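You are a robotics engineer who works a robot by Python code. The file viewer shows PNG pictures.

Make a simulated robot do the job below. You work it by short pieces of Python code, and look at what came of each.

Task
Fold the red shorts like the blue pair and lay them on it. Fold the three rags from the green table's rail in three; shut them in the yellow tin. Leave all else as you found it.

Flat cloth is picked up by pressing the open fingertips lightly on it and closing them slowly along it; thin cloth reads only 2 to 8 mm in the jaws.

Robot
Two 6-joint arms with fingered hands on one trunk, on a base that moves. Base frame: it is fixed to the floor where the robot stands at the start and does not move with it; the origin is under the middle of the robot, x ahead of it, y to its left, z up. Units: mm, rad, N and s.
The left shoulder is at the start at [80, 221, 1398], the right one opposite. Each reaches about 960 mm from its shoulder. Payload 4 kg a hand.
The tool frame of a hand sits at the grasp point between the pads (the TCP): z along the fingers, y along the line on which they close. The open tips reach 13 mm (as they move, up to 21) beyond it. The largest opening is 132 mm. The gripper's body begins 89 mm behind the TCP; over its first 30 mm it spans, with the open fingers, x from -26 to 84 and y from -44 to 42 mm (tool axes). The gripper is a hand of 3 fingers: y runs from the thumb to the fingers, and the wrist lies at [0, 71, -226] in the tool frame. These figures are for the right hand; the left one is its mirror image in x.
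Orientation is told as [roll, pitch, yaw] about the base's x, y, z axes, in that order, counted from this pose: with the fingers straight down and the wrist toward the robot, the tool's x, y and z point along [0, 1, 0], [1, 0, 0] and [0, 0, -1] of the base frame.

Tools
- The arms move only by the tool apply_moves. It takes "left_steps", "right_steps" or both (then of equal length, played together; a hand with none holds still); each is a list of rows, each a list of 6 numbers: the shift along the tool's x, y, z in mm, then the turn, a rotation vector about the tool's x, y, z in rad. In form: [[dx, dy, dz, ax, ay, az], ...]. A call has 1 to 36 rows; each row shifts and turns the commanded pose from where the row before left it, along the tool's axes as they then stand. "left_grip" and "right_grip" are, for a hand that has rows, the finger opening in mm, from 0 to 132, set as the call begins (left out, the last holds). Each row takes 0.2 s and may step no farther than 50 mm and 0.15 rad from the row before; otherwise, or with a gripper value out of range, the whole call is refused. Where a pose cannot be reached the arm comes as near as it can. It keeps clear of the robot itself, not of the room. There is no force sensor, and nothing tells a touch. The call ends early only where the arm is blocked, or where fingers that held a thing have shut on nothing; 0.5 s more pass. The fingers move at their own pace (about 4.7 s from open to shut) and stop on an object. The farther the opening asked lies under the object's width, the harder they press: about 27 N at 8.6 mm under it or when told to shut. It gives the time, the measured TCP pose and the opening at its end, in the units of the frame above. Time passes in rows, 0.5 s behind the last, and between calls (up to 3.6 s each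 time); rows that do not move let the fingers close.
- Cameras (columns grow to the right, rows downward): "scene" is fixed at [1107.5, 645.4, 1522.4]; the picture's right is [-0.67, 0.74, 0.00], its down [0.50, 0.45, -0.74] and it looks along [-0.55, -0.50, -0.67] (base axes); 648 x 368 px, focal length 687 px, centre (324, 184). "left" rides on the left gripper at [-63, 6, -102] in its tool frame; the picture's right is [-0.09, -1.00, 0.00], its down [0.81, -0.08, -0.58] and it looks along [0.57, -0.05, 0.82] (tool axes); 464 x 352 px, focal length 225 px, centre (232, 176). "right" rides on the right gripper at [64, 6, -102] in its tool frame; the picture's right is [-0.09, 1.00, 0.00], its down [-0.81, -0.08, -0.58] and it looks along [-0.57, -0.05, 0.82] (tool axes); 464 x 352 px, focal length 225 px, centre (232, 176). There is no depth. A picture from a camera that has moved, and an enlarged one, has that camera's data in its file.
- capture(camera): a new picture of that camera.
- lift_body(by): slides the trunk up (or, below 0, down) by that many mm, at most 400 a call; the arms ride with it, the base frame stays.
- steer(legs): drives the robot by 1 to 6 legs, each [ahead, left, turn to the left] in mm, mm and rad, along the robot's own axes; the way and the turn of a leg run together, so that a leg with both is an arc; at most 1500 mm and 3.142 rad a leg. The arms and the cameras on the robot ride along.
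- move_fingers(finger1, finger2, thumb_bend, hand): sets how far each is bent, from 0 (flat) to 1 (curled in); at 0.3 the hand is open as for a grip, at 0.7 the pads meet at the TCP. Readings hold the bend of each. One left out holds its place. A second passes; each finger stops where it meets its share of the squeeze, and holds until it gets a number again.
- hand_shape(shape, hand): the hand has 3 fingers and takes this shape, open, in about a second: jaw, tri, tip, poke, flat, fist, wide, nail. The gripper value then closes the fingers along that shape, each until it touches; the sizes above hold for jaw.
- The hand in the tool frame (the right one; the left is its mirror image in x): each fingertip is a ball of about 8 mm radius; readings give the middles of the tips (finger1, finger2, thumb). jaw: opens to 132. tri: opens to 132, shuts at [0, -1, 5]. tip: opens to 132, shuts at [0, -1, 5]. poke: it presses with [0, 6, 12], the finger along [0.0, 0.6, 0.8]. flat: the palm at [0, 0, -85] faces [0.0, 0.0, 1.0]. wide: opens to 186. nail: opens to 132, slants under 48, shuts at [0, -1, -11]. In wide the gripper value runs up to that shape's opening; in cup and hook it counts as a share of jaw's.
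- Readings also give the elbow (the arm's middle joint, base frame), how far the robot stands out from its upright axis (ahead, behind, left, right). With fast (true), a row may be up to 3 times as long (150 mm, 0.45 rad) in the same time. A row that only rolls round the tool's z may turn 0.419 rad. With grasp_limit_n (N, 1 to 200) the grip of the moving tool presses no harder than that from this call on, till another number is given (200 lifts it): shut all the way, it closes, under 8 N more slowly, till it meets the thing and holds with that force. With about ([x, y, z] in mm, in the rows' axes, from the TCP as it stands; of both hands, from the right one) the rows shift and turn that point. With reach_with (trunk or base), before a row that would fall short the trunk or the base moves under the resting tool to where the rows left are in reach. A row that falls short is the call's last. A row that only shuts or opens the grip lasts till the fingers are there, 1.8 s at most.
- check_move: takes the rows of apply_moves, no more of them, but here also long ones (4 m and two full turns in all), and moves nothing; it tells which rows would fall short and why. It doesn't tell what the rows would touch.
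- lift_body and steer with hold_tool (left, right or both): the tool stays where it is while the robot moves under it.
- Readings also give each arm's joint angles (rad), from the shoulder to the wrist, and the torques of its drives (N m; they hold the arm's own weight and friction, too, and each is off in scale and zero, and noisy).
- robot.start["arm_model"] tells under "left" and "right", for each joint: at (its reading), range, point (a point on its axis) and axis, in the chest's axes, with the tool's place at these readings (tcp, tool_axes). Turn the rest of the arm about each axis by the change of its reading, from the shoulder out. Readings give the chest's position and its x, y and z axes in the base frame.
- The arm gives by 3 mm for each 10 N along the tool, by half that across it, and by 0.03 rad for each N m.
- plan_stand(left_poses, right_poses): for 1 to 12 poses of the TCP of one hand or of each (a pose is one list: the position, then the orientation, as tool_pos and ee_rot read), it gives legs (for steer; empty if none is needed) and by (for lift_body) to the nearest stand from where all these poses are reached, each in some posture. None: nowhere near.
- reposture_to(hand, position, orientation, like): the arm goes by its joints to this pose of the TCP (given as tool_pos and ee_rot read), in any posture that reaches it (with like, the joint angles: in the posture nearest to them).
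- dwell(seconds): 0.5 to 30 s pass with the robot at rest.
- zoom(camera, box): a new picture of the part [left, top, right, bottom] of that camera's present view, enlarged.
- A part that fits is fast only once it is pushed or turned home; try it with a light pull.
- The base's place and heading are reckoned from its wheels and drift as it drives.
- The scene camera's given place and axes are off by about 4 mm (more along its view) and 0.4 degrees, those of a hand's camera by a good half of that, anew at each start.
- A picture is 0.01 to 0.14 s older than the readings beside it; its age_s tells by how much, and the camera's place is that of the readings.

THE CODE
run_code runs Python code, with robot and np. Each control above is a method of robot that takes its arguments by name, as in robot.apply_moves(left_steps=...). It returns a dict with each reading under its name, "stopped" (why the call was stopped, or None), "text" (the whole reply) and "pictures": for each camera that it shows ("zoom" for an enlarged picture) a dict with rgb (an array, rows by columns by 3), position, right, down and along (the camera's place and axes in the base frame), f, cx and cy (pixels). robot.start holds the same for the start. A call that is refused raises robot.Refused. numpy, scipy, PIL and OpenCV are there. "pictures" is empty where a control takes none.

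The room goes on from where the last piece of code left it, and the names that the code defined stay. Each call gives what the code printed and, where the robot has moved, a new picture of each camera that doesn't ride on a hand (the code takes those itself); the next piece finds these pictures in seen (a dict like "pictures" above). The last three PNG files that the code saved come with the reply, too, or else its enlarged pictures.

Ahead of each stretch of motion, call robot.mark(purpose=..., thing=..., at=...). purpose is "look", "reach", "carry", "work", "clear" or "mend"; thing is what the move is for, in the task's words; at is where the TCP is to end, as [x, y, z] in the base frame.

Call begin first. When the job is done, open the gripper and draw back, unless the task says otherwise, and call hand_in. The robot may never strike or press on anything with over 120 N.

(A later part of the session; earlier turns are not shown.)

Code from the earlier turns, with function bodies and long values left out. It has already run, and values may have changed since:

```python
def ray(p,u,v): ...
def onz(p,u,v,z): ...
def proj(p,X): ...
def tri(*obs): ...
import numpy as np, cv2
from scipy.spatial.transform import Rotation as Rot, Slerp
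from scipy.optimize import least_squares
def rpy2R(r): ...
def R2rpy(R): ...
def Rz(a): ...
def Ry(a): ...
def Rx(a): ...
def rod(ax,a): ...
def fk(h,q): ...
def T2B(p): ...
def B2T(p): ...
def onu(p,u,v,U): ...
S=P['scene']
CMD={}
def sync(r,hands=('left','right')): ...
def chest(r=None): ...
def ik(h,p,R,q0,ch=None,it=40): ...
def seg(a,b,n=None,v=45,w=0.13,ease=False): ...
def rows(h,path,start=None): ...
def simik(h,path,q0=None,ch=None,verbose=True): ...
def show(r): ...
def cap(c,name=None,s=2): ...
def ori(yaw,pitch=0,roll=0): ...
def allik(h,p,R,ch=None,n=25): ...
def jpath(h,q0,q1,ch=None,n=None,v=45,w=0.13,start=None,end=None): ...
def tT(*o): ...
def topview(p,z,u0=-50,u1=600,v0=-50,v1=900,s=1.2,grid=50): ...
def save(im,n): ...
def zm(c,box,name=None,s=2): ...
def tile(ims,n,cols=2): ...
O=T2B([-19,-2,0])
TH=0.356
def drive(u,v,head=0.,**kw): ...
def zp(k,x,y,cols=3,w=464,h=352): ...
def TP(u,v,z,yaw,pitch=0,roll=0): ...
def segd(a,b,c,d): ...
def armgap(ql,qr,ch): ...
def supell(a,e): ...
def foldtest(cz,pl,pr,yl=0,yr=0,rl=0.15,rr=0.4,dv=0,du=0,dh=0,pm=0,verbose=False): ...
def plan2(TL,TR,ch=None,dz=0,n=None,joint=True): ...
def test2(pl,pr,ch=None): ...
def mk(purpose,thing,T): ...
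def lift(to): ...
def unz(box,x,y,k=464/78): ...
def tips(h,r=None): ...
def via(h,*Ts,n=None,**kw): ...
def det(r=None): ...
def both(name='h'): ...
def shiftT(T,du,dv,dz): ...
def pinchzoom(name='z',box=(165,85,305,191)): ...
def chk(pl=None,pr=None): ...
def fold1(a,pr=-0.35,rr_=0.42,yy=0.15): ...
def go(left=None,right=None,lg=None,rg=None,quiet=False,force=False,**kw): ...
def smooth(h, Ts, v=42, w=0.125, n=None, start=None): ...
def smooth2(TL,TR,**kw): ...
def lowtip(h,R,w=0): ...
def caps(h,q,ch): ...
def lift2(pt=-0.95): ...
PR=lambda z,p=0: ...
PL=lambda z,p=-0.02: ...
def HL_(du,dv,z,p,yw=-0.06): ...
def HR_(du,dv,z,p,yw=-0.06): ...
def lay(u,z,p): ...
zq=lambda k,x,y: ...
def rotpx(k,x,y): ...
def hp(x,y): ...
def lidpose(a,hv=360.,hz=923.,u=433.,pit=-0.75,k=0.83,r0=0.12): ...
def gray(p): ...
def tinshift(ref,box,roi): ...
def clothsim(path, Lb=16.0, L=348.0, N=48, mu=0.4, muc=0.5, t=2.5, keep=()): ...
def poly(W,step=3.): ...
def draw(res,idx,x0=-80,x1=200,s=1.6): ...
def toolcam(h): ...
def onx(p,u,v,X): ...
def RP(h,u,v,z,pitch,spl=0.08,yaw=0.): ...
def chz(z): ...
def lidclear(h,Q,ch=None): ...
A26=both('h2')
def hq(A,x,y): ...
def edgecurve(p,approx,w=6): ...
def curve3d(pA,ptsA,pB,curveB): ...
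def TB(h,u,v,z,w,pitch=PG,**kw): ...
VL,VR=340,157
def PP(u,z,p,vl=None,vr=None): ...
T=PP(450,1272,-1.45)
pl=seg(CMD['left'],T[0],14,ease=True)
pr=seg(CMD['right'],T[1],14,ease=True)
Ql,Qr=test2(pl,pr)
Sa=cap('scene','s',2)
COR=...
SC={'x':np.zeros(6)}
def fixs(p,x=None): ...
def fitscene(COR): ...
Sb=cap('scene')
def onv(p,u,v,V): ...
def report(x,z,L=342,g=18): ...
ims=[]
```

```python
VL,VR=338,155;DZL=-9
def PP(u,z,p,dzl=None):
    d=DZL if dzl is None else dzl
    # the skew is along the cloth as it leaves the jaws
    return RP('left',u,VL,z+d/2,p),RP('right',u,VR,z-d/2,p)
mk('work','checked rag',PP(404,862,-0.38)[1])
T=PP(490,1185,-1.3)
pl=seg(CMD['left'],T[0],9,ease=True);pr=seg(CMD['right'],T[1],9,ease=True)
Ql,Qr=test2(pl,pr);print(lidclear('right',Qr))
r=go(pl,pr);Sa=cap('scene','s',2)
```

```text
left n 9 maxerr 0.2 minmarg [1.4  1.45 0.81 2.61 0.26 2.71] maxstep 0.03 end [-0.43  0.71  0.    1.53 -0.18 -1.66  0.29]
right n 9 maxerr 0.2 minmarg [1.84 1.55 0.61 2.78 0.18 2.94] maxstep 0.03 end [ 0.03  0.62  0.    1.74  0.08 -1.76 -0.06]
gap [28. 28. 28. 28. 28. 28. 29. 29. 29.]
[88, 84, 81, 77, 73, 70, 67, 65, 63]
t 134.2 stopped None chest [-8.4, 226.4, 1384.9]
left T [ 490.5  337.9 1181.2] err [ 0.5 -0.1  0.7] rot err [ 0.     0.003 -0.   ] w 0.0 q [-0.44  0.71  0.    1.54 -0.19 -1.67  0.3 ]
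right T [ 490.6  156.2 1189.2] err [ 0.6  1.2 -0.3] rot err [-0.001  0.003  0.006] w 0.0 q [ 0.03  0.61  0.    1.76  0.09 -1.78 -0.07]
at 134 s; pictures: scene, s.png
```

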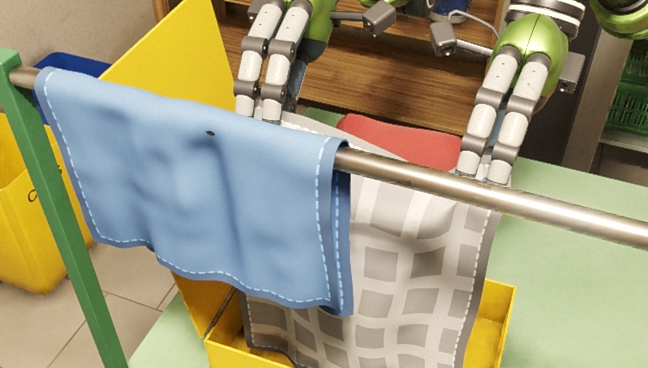

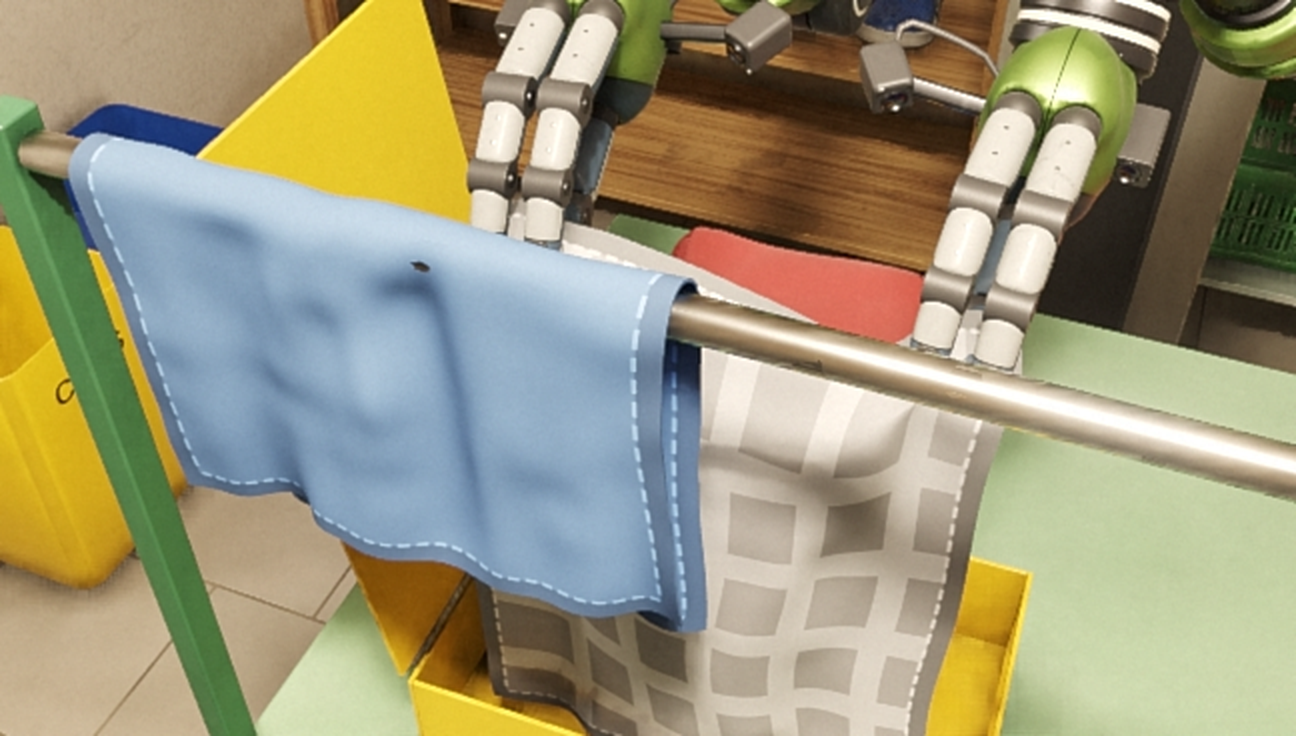

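```python
Sb=fixs(cap('scene','s',2))
for px in [(462,368),(483,285),(497,215),(247,347),(241,295)]: print(px,[onu(Sb,*px,U).round() for U in [485,500]])
print([B2T(onz(Sb,247,347,z)).round() for z in [850,856]])
```

```text
(462, 368) [array([485., 356., 926.]), array([500., 357., 948.])]
(483, 285) [array([ 485.,  357., 1054.]), array([ 500.,  357., 1072.])]
(497, 215) [array([ 485.,  355., 1139.]), array([ 500.,  355., 1153.])]
(247, 347) [array([485., 113., 835.]), array([500., 122., 860.])]
(241, 295) [array([485., 114., 932.]), array([500., 123., 953.])]
[array([494., 118., 850.]), array([498., 121., 856.])]
at 135 s; pictures: s.png
```

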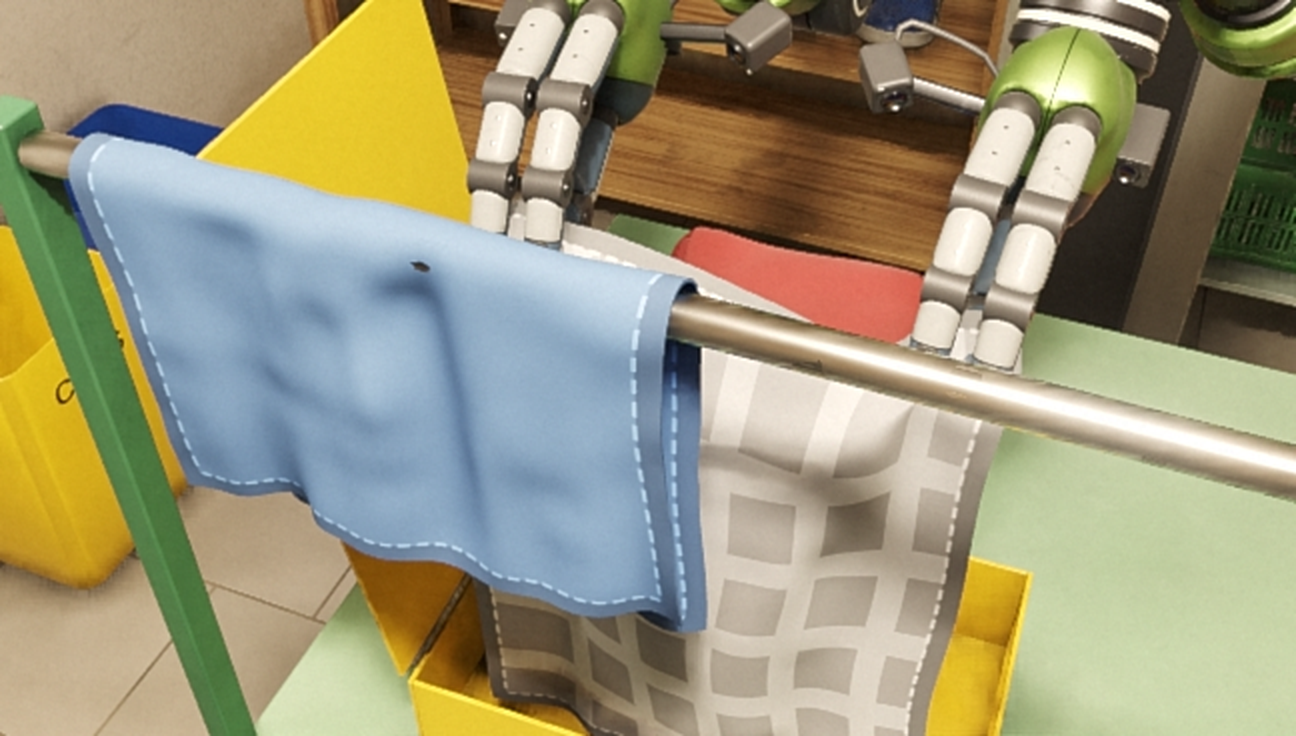

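```python
DZL=-8
def via2(Ks,n): return via('left',*[k[0] for k in Ks],n=n),via('right',*[k[1] for k in Ks],n=n)
pl,pr=via2([PP(493,1163,-1.28),PP(380,1045,-1.02)],[2,12])
Ql,Qr=test2(pl,pr);print(lidclear('right',Qr))
r=go(pl,pr);Sa=cap('scene','s',2);A34=both()
```

```text
left n 14 maxerr 0.1 minmarg [1.38 1.46 0.87 2.69 0.18 2.61] maxstep 0.02 end [-0.49  0.45  0.    1.69 -0.1  -1.83  0.39]
right n 14 maxerr 0.1 minmarg [1.84 1.48 0.65 2.79 0.08 2.94] maxstep 0.02 end [ 0.03  0.33  0.    1.91  0.07 -1.93 -0.06]
gap [29. 29. 29. 29. 29. 29. 29. 29. 29. 29. 29. 29. 29. 29.]
[61, 60, 58, 57, 56, 56, 56, 55, 54, 54, 54, 55, 57, 59]
t 138.5 stopped None chest [-9.2, 226.2, 1384.9]
left T [ 380.2  337.8 1041.7] err [ 0.2 -0.2  0.7] rot err [-0.004 -0.    -0.002] w 0.0 q [-0.49  0.45  0.    1.7  -0.1  -1.84  0.39]
right T [ 380.7  156.3 1049. ] err [0.7 1.3 0. ] rot err [-0.006  0.004  0.005] w 0.0 q [ 0.03  0.33  0.    1.92  0.08 -1.94 -0.07]
at 139 s; pictures: scene, s.png, h.png
```

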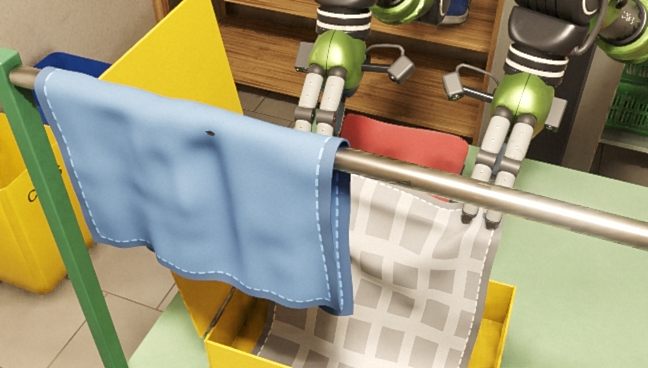

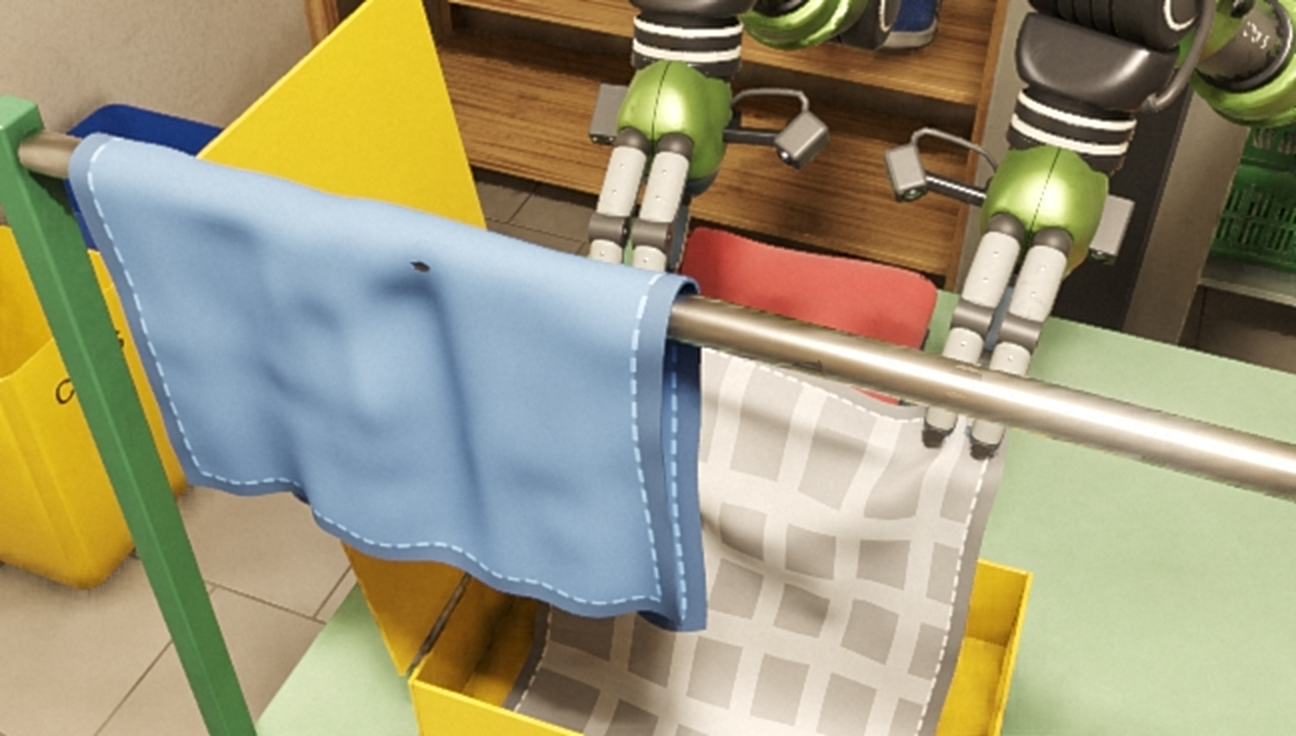

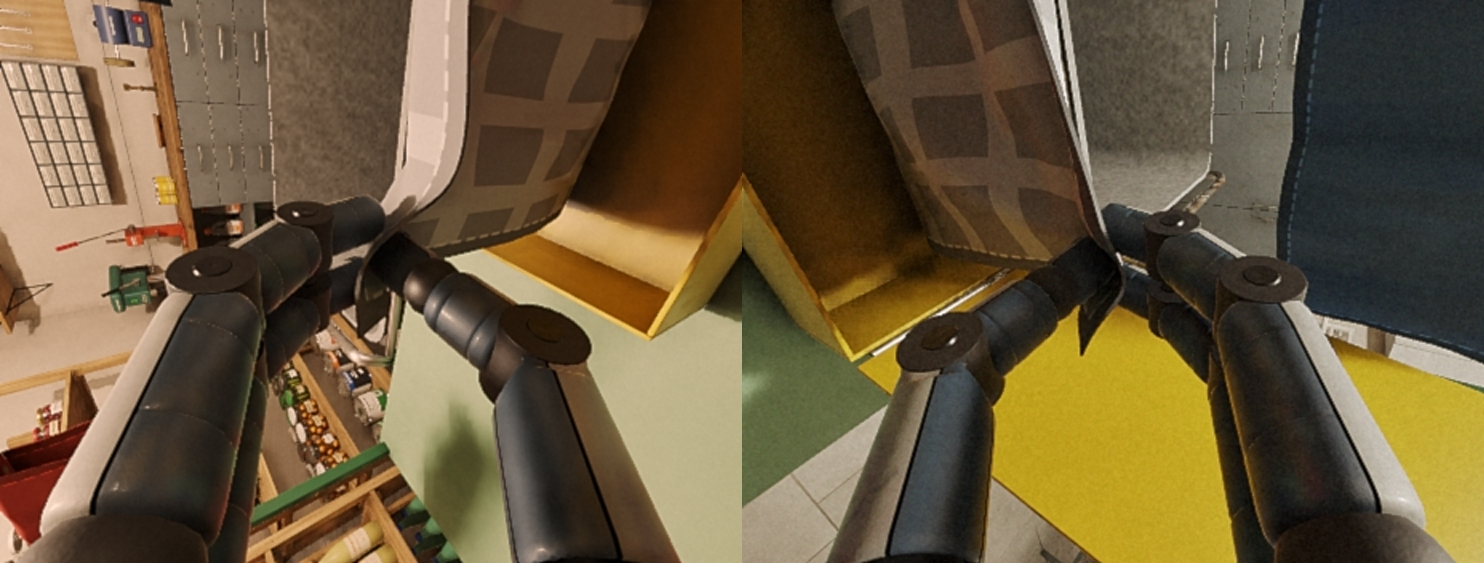

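```python
print('bend',[B2T(onz(*hq(A34,560,215),z)).round() for z in [835,850]],[B2T(onz(*hq(A34,930,245),z)).round() for z in [835,850]])
print('rim corners',B2T(onz(*hq(A34,650,338),893)),B2T(onz(*hq(A34,851,360),893)))
pl,pr=via2([PP(509,932,-0.92)],[13])
Ql,Qr=test2(pl,pr);print(lidclear('right',Qr))
r=go(pl,pr);Sa=cap('scene','s',2);A35=both()
```

```text
bend [array([432., 363., 835.]), array([425., 359., 850.])] [array([433., 103., 835.]), array([425., 109., 850.])]
rim corners [333.378 388.532 893.   ] [336.707  83.463 893.   ]
left n 13 maxerr 0.0 minmarg [1.39 1.35 0.73 2.77 0.21 2.62] maxstep 0.12 end [-0.38  0.81  0.    0.77 -0.02 -1.35  0.33]
right n 13 maxerr 0.0 minmarg [1.84 1.5  0.7  2.79 0.11 2.92] maxstep 0.08 end [ 0.02  0.64  0.    1.11  0.06 -1.53 -0.08]
gap [29. 29. 29. 29. 29. 29. 29. 29. 29. 29. 29. 29. 29.]
[54, 49, 45, 42, 40, 38, 36, 34, 33, 32, 30, 29, 28]
t 142.7 stopped None chest [-7.9, 226.6, 1384.9]
left T [509.2 337.3 928.7] err [ 0.2 -0.7  0.7] rot err [-0.001 -0.    -0.002] w 0.0 q [-0.38  0.79  0.    0.81 -0.03 -1.38  0.33]
right T [509.7 156.4 935.6] err [ 0.7  1.4 -0.4] rot err [0.001 0.005 0.004] w 0.0 q [ 0.03  0.63  0.    1.14  0.07 -1.54 -0.09]
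at 143 s; pictures: scene, s.png, h.png
```

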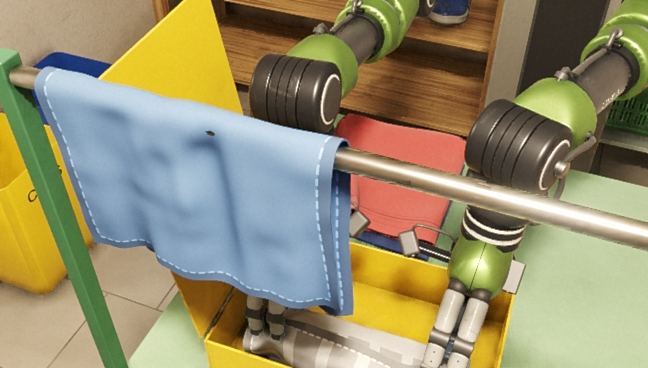

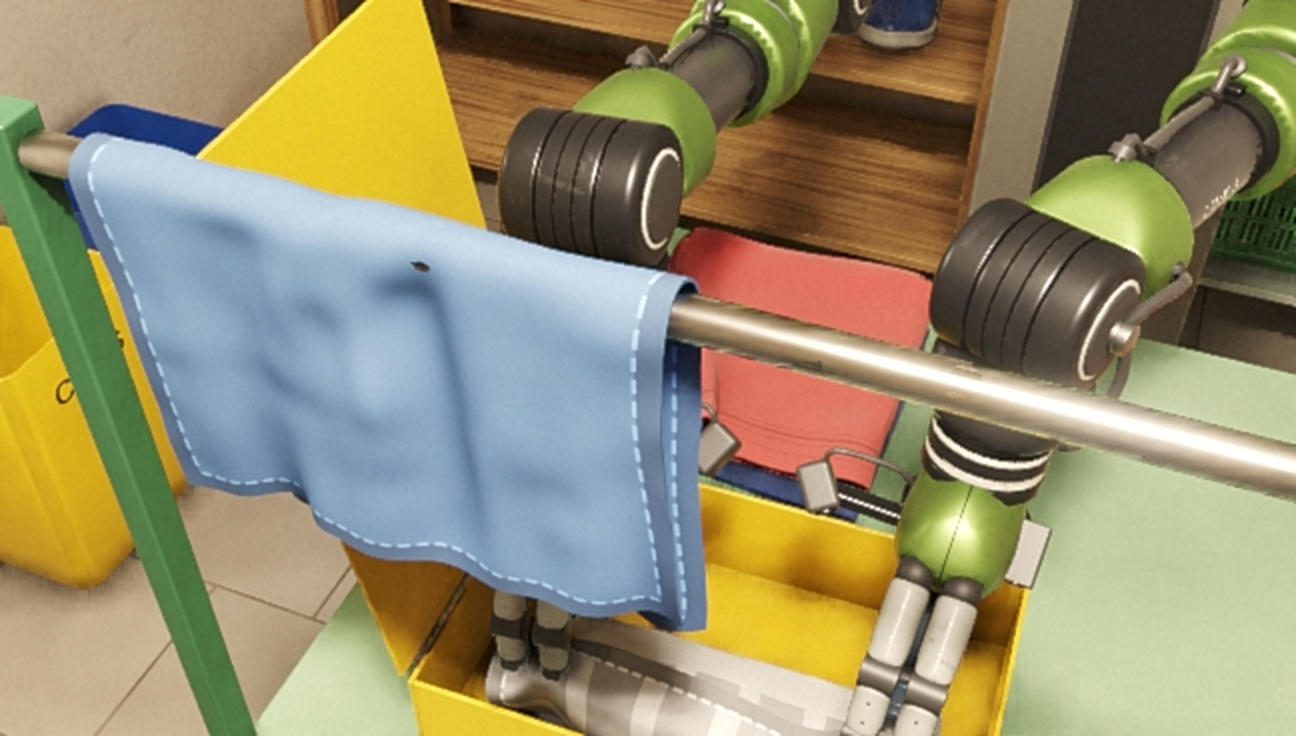

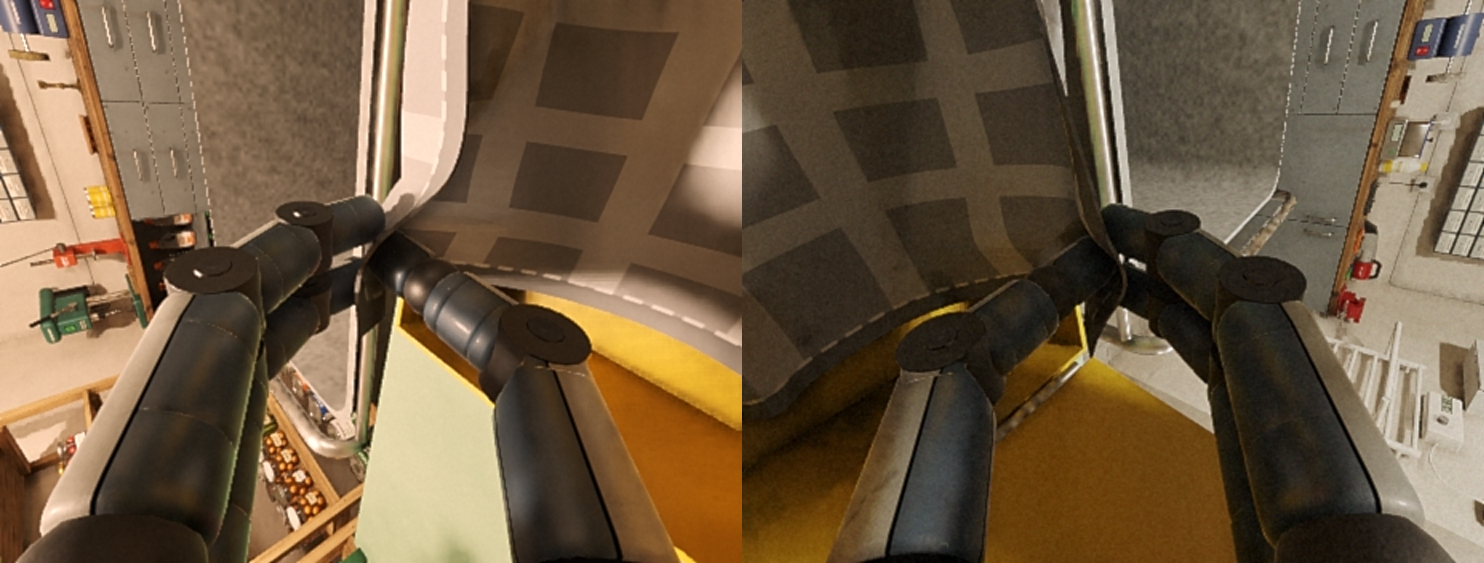

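```python
Sb=fixs(cap('scene'))
for z in [835,845]: print('near fold',[B2T(onz(Sb,*p,z)).round() for p in [(300,311),(360,324),(424,342)]])
for V in [357,365]: print('left profile',[onv(*hq(A35,*p),V)[[0,2]].round() for p in [(450,268),(530,292),(620,315),(690,343),(741,368)]])
for V in [112,120]: print('right profile',[onv(*hq(A35,*p),V)[[0,2]].round() for p in [(1030,275),(960,300),(890,330),(820,375),(770,410),(745,420)]])
for V in [360]: print('left profile before',[onv(*hq(A34,*p),V)[[0,2]].round() for p in [(420,255),(480,247),(530,233),(558,217)]])
zm('scene',[230,260,520,368],'s',2)
```

```text
near fold [array([414., 151., 835.]), array([406., 227., 835.]), array([404., 306., 835.])]
near fold [array([421., 154., 845.]), array([414., 229., 845.]), array([411., 307., 845.])]
left profile [array([516., 874.]), array([484., 859.]), array([455., 842.]), array([433., 838.]), array([418., 839.])]
left profile [array([526., 861.]), array([490., 845.]), array([458., 825.]), array([433., 821.]), array([417., 821.])]
right profile [array([540., 844.]), array([501., 831.]), array([466., 824.]), array([434., 830.]), array([416., 836.]), array([409., 834.])]
right profile [array([531., 857.]), array([495., 845.]), array([463., 839.]), array([434., 844.]), array([417., 850.]), array([410., 847.])]
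left profile before [array([412., 989.]), array([408., 951.]), array([411., 902.]), array([424., 853.])]
at 143 s; pictures: s.png
```

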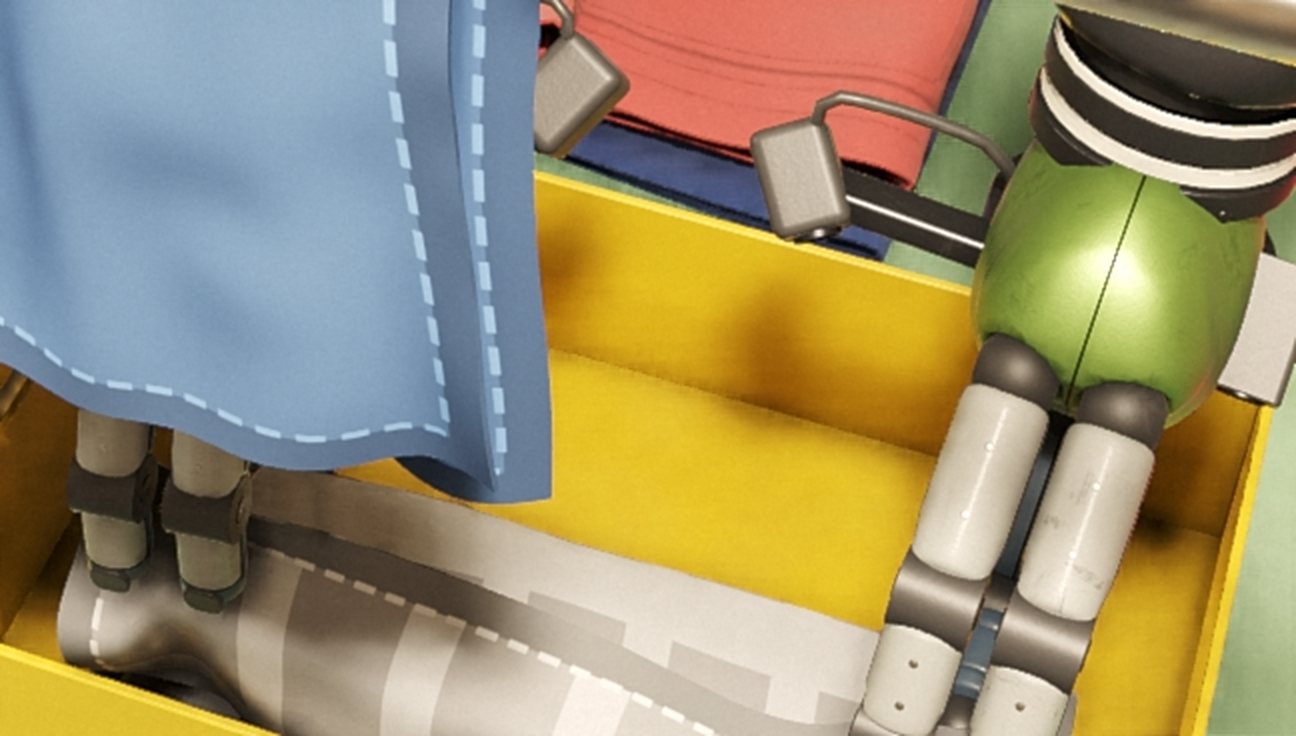

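```python
print('pattern on rail (z of dark squares)',[onu(*hq(A26,*p),570).round() for p in [(1063,150),(1074,148),(1158,142),(1182,140),(1228,138),(1243,137),(1268,135)]])
def frontview(p,U,v0,v1,z0,z1,s=2,grid=20):
    W=int((v1-v0)*s);H=int((z1-z0)*s)
    vv,zz=np.meshgrid(v1-(np.arange(W)+.5)/s,z1-(np.arange(H)+.5)/s)
    X=np.stack([np.full_like(vv,U),vv,zz],-1)@Rz(TH).T+O
    px=proj(p,X).astype(np.float32)-0.5
    im=cv2.remap(np.ascontiguousarray(p['rgb']),px[...,0],px[...,1],cv2.INTER_CUBIC)
    for z in range(int(np.ceil(z0/grid))*grid,int(z1),grid):
        y=int((z1-z)*s);cv2.line(im,(0,y),(14,y),(0,255,255),1);cv2.putText(im,str(z),(16,y+4),cv2.FONT_HERSHEY_SIMPLEX,0.4,(0,255,255),1,cv2.LINE_AA)
    for v in range(int(np.ceil(v0/50))*50,int(v1),50):
        x=int((v1-v)*s);cv2.line(im,(x,H-14),(x,H),(0,255,255),1);cv2.putText(im,str(v),(x+2,H-4),cv2.FONT_HERSHEY_SIMPLEX,0.4,(0,255,255),1,cv2.LINE_AA)
    return im
brt=lambda im:np.clip(255*(im/255.)**0.6,0,255).astype(np.uint8)
Zl=zm('left',[264,60,464,260]);Zr_=zm('right',[0,110,200,310])
tile([brt(frontview(A26['right'],570,280,450,1040,1270,s=2.4)),brt(Zl['rgb']),brt(Zr_['rgb'])],'z',3)
```

```text
pattern on rail (z of dark squares) [array([ 570.,  342., 1070.]), array([ 570.,  343., 1078.]), array([ 570.,  338., 1143.]), array([ 570.,  337., 1163.]), array([ 570.,  333., 1203.]), array([ 570.,  332., 1217.]), array([ 570.,  331., 1240.])]
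at 143 s; pictures: z.png
```

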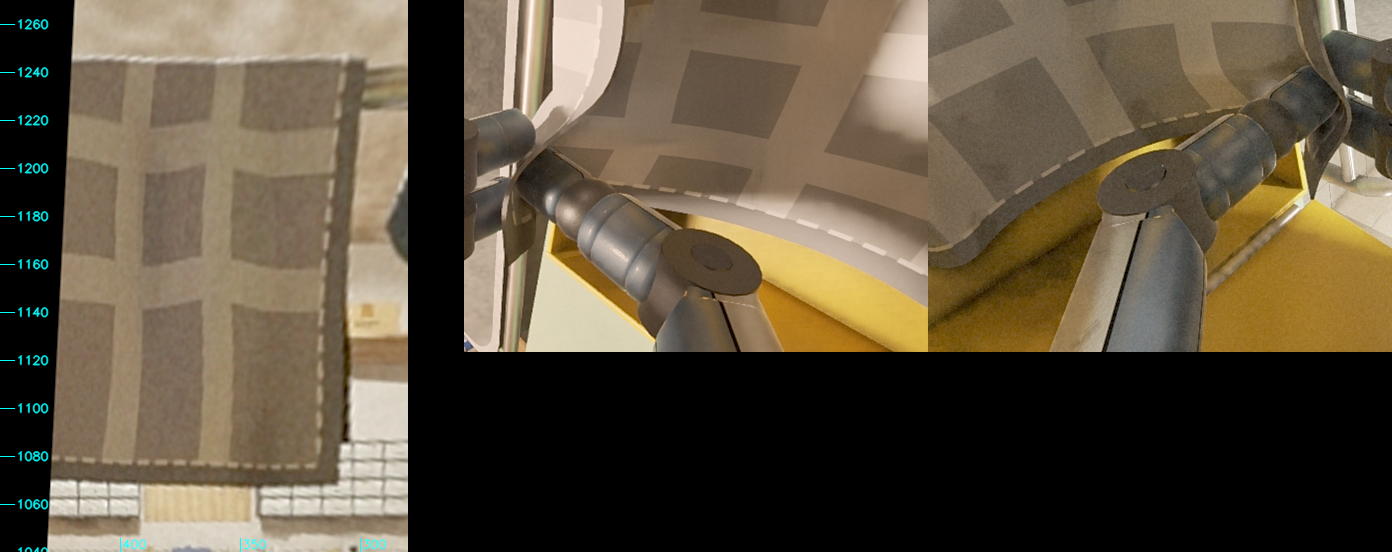

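```python
Z=[zm('left',[270,150,370,226]),zm('left',[364,170,464,246]),zm('right',[90,160,190,236]),zm('right',[0,200,100,276])]
tile([brt(cv2.resize(z['rgb'],None,fx=1.4,fy=1.4,interpolation=cv2.INTER_CUBIC)) for z in Z],'z',2)
k=648/290*2
print('floor/near wall',[onu(Sb,230+x/k,260-(736/k-108)/2+y/k,340).round() for x,y in [(555,350),(935,455)]])
print('floor L',[ (z,B2T(onz(*hq(A35,741,430),z)).round(),B2T(onz(*hq(A35,595,352),z)).round()) for z in [821,830]])
print('far corner',B2T(onz(*hq(A35,396,327),893)),B2T(onz(*hq(A35,1087,358),893)))
```

```text
floor/near wall [array([340., 199., 768.]), array([340., 316., 773.])]
floor L [(821, array([406., 388., 821.]), array([460., 390., 821.])), (830, array([407., 383., 830.]), array([459., 385., 830.]))]
far corner [525.893 389.96  893.   ] [529.22   78.523 893.   ]
at 143 s; pictures: z.png
```

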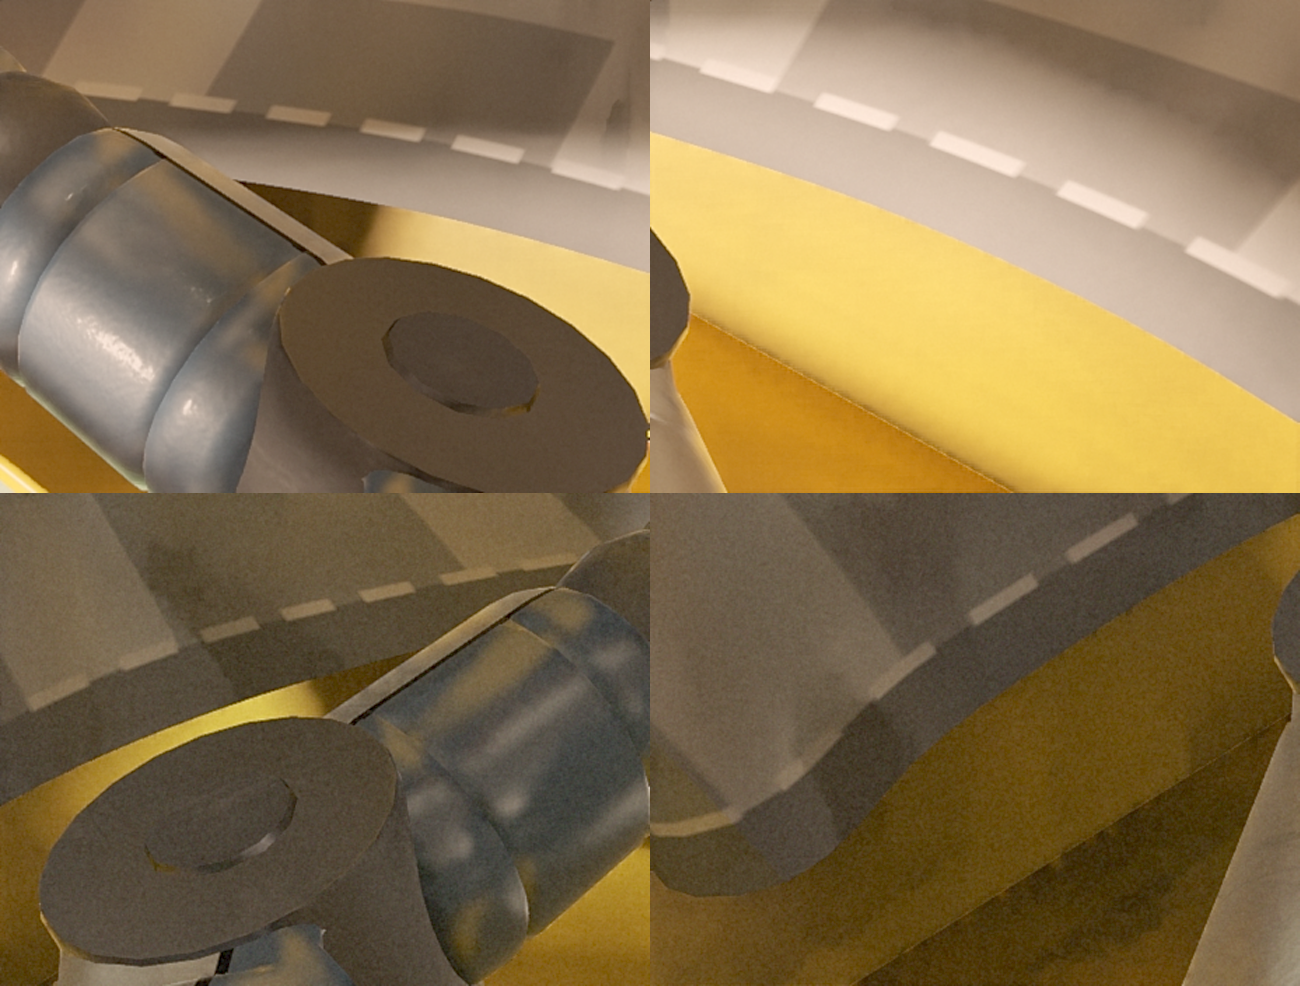

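```python
VL,VR=336,153
mk('mend','checked rag',PP(455,1195,-1.3)[1])
Ks=[PP(455,1040,-1.05),PP(455,1195,-1.3)]
pl,pr=smooth2([k[0] for k in Ks],[k[1] for k in Ks],v=22)
Ql,Qr=test2(pl,pr);print(lidclear('right',Qr))
r=go(pl,pr);Sa=fixs(cap('scene'));zs=zm('scene',[230,204,520,368],'s',2)
```

```text
left n 13 maxerr 0.0 minmarg [1.41 1.42 0.9  2.66 0.26 2.65] maxstep 0.13 end [-0.46  0.66  0.    1.67 -0.2  -1.75  0.3 ]
right n 13 maxerr 0.0 minmarg [1.84 1.57 0.68 2.78 0.16 2.92] maxstep 0.10 end [ 0.03  0.57  0.    1.89  0.08 -1.85 -0.06]
gap [29. 29. 29. 29. 29. 29. 29. 29. 29. 29. 29. 29. 29.]
[30, 32, 35, 37, 40, 43, 46, 49, 52, 55, 59, 62, 66]
t 145.9 stopped None chest [-8.6, 226.2, 1384.9]
left T [ 455.2  335.6 1192.3] err [ 0.2 -0.4  1.3] rot err [-0.003 -0.001 -0.004] w 0.0 q [-0.47  0.66  0.    1.68 -0.2  -1.76  0.3 ]
right T [ 456.7  153.5 1198.9] err [ 1.7  0.5 -0.1] rot err [-0.003  0.002  0.003] w 0.0 q [ 0.04  0.56  0.    1.89  0.09 -1.86 -0.06]
at 146 s; pictures: scene, s.png
```

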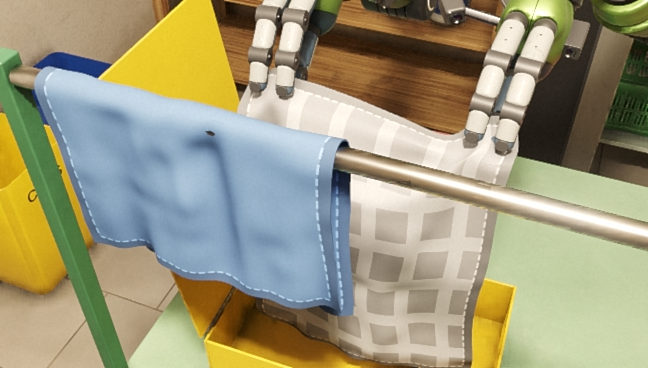

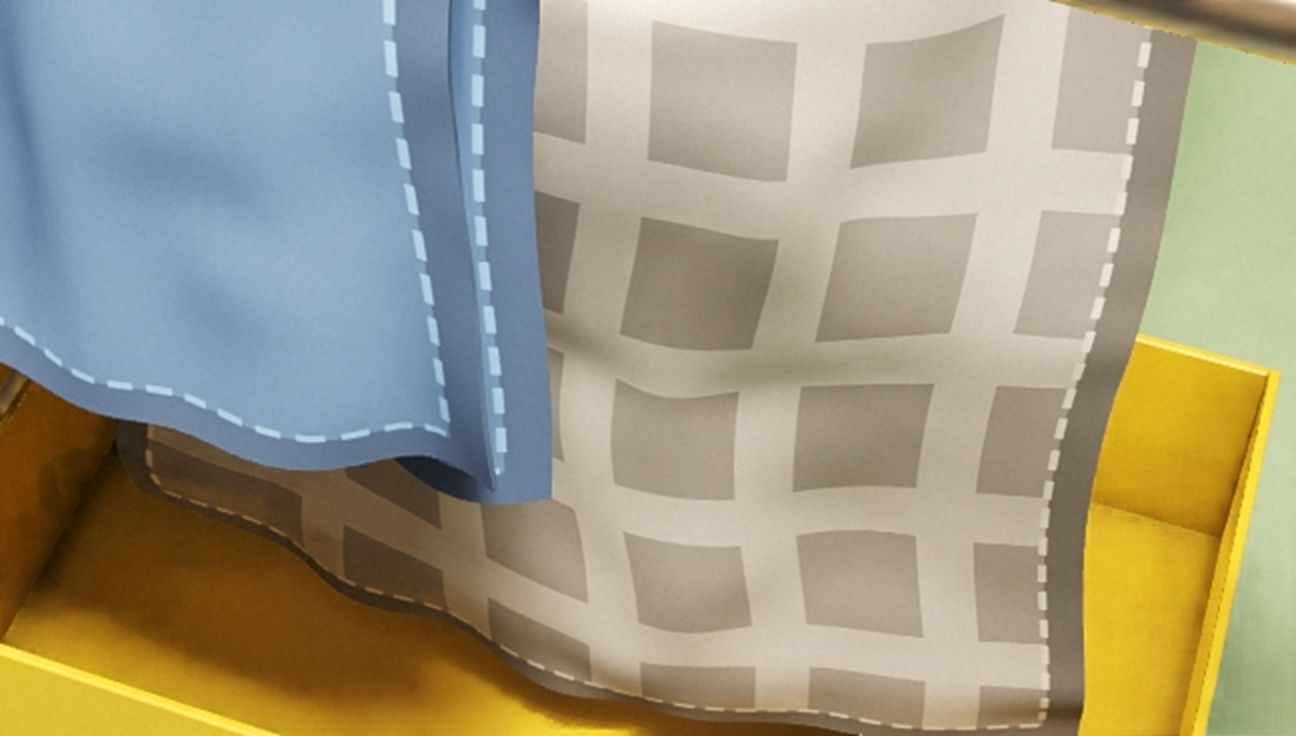

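```python
Sb=fixs(cap('scene'));print('change',np.abs(gray(Sb)-gray(Sa))[250:360,360:480].mean());zs=zm('scene',[230,204,520,368],'s',2)
for px in [(262,313),(310,339),(360,359),(420,365),(470,367)]: print(px,[B2T(onz(Sb,*px,z)).round() for z in [855,865,875]])
A36=both()
```

```text
change 8.029318
(262, 313) [array([447., 116., 855.]), array([454., 120., 865.]), array([461., 124., 875.])]
(310, 339) [array([461., 183., 855.]), array([468., 186., 865.]), array([474., 189., 875.])]
(360, 359) [array([466., 246., 855.]), array([472., 248., 865.]), array([479., 249., 875.])]
(420, 365) [array([449., 311., 855.]), array([456., 312., 865.]), array([463., 313., 875.])]
(470, 367) [array([432., 364., 855.]), array([439., 364., 865.]), array([446., 364., 875.])]
at 148 s; pictures: s.png, h.png
```

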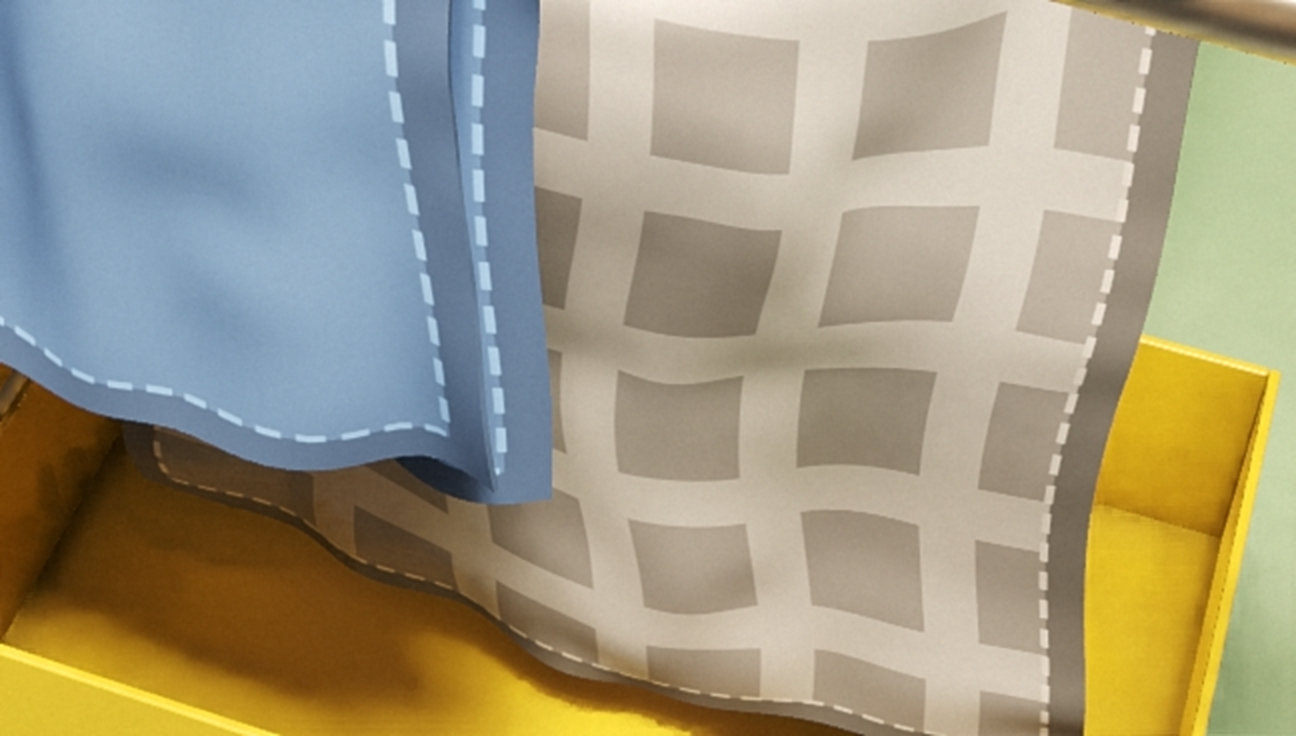

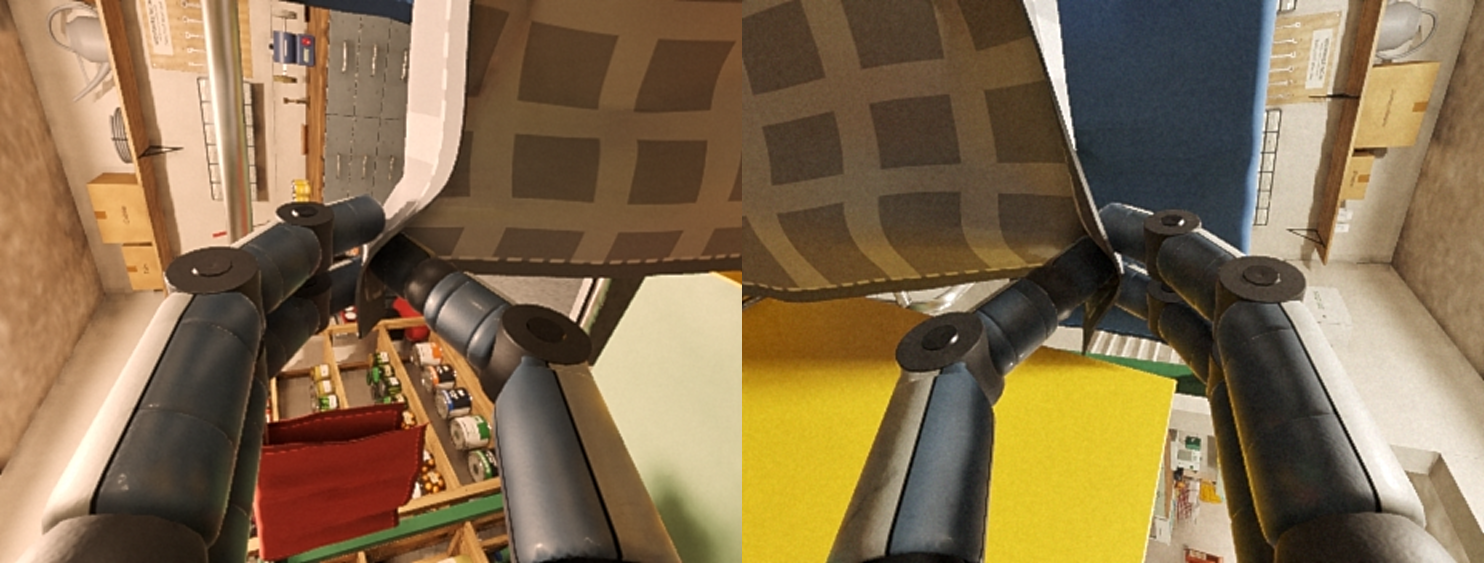

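```python
mk('work','checked rag',PP(404,862,-0.38)[1])
pl,pr=via2([PP(484,1176,-1.28),PP(480,1164,-1.27),PP(432,1138,-1.2),PP(366,1068,-1.05)],[5,2,4,7])
Ql,Qr=test2(pl,pr);print(lidclear('right',Qr))
r=go(pl,pr);Sa=fixs(cap('scene'));zs=fixs(zm('scene',[230,204,520,368],'s',2));A37=both()
```

```text
left n 18 maxerr 0.2 minmarg [1.36 1.46 0.79 2.67 0.13 2.61] maxstep 0.04 end [-0.51  0.44  0.    1.78 -0.12 -1.88  0.4 ]
right n 18 maxerr 0.2 minmarg [1.83 1.47 0.56 2.78 0.04 2.94] maxstep 0.04 end [ 0.04  0.32  0.    2.    0.08 -1.97 -0.06]
gap [29. 29. 29. 29. 29. 29. 29. 29. 29. 29. 29. 29. 29. 29. 29. 29. 29. 29.]
[64, 63, 61, 61, 60, 59, 58, 58, 58, 59, 58, 58, 58, 59, 61, 63, 65, 68]
t 152.0 stopped None chest [-9.4, 226.0, 1384.9]
left T [ 366.6  335.4 1065.2] err [ 0.6 -0.6  1.2] rot err [-0.003 -0.003 -0.001] w 0.0 q [-0.52  0.44  0.    1.78 -0.12 -1.88  0.4 ]
right T [ 367.7  153.3 1072.1] err [1.7 0.3 0.1] rot err [-0.003 -0.002  0.003] w 0.0 q [ 0.04  0.32  0.    2.01  0.08 -1.97 -0.07]
at 153 s; pictures: scene, s.png, h.png
```

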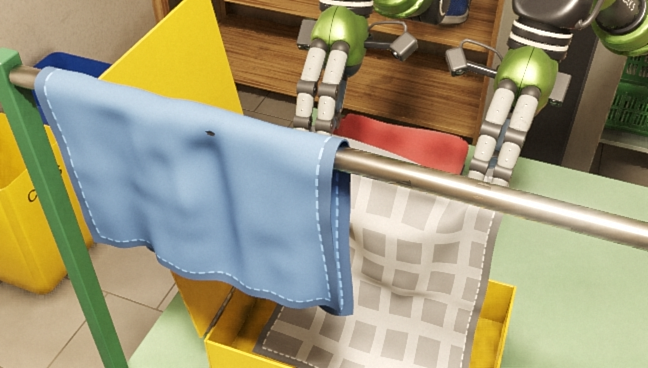

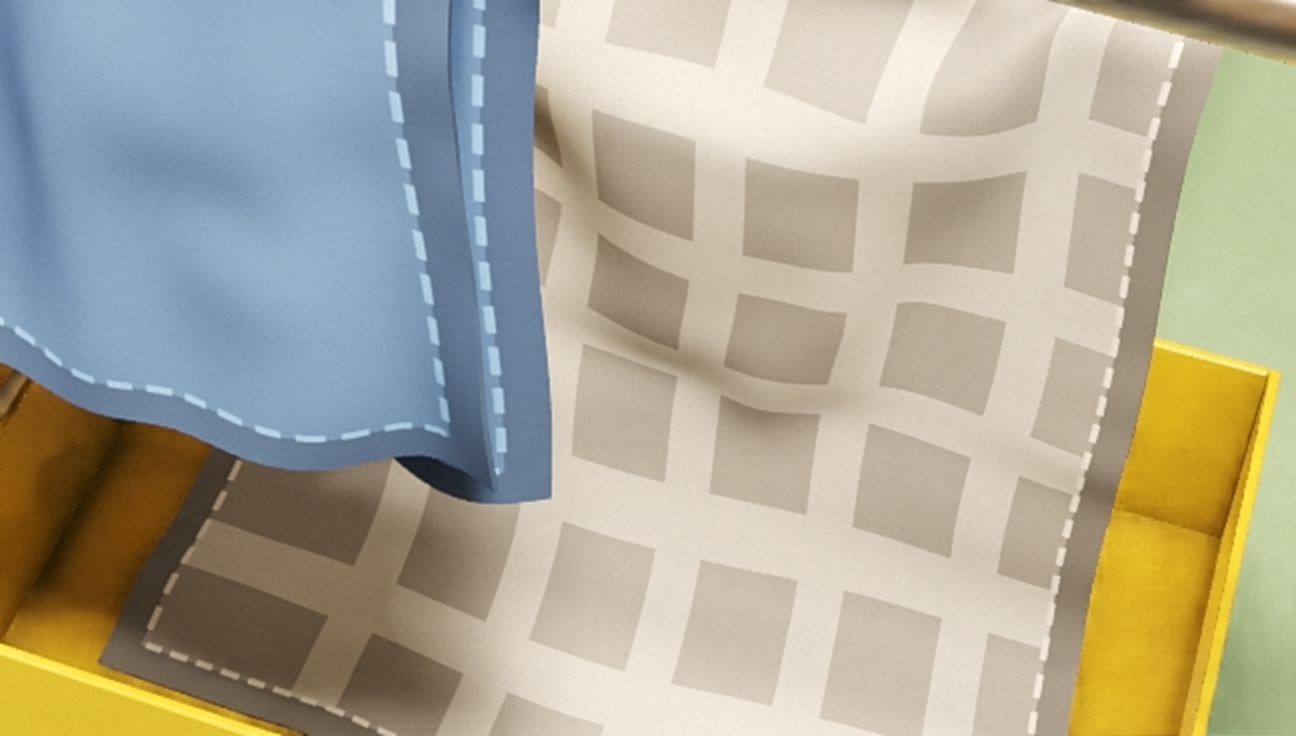

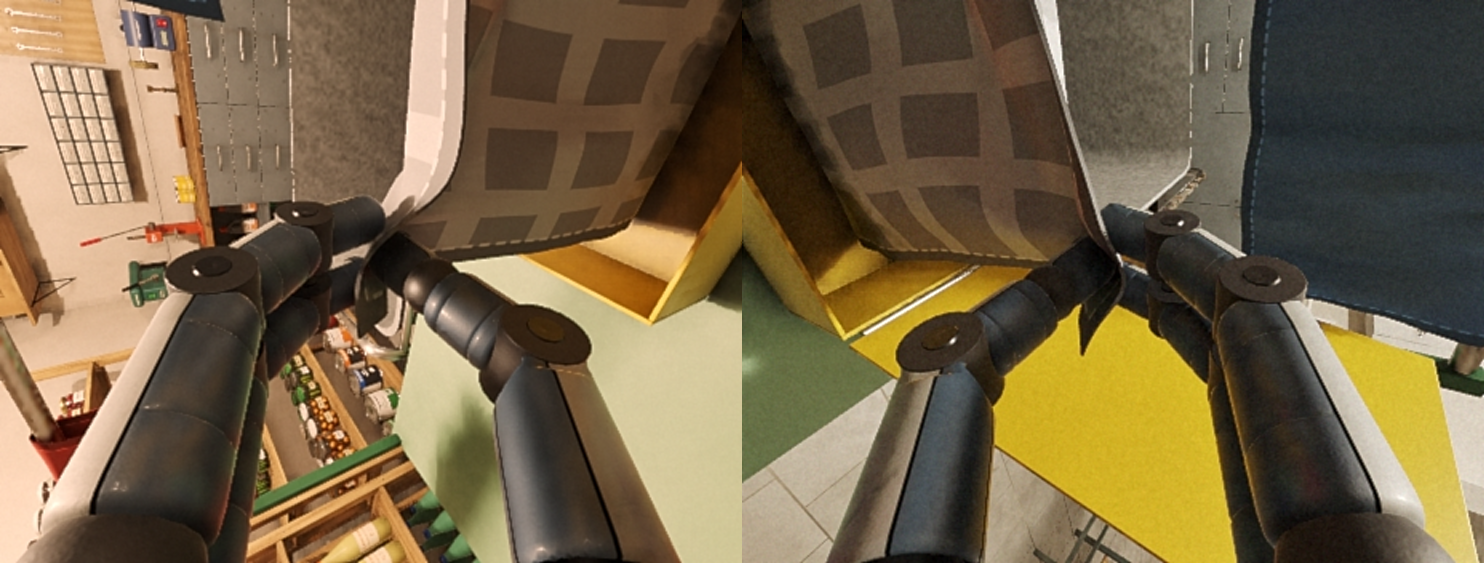

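```python
f=lambda x,y,z=824:B2T(onz(zs,x/2,y/2,z)).round()
print('corner',f(100,663),'hem mid',f(300,730),'stitch',f(147,645),'A top',f(182,565),'B bottom',f(212,520))
print('col3: A top',f(507,695),'B bot',f(530,640),'B top',f(563,522),'C bot',f(573,455),f(573,455,835),f(573,455,845))
print('col5: B bot',f(822,718),'B top',f(845,592),f(845,592,830),'C bot',f(853,525,835),f(853,525,845))
for U in [375,385,395]: print(U,[onu(zs,x/2,y/2,U)[2].round() for x,y in [(853,525),(868,425),(880,385),(898,303),(905,265),(913,183),(920,133)]])
for V in [355,361]: print('left profile',[onv(*hq(A37,*p),V)[[0,2]].round() for p in [(420,255),(480,257),(530,252),(580,243),(625,230)]])
```

```text
corner [482. 118. 824.] hem mid [482. 175. 824.] stitch [473. 127. 824.] A top [446. 125. 824.] B bottom [429. 127. 824.]
col3: A top [453. 222. 824.] B bot [435. 222. 824.] B top [395. 218. 824.] C bot [372. 213. 824.] [380. 215. 835.] [388. 218. 845.]
col5: B bot [430. 302. 824.] B top [389. 297. 824.] [394. 298. 830.] C bot [375. 294. 835.] [383. 295. 845.]
375 [np.float64(834.0), np.float64(878.0), np.float64(895.0), np.float64(928.0), np.float64(942.0), np.float64(972.0), np.float64(989.0)]
385 [np.float64(848.0), np.float64(890.0), np.float64(907.0), np.float64(939.0), np.float64(953.0), np.float64(982.0), np.float64(999.0)]
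395 [np.float64(861.0), np.float64(903.0), np.float64(919.0), np.float64(951.0), np.float64(965.0), np.float64(993.0), np.float64(1010.0)]
left profile [array([ 396., 1018.]), array([384., 990.]), array([379., 958.]), array([377., 916.]), array([380., 860.])]
left profile [array([ 406., 1009.]), array([393., 979.]), array([387., 944.]), array([385., 899.]), array([389., 839.])]
at 153 s; pictures: none, as the robot has not moved
```

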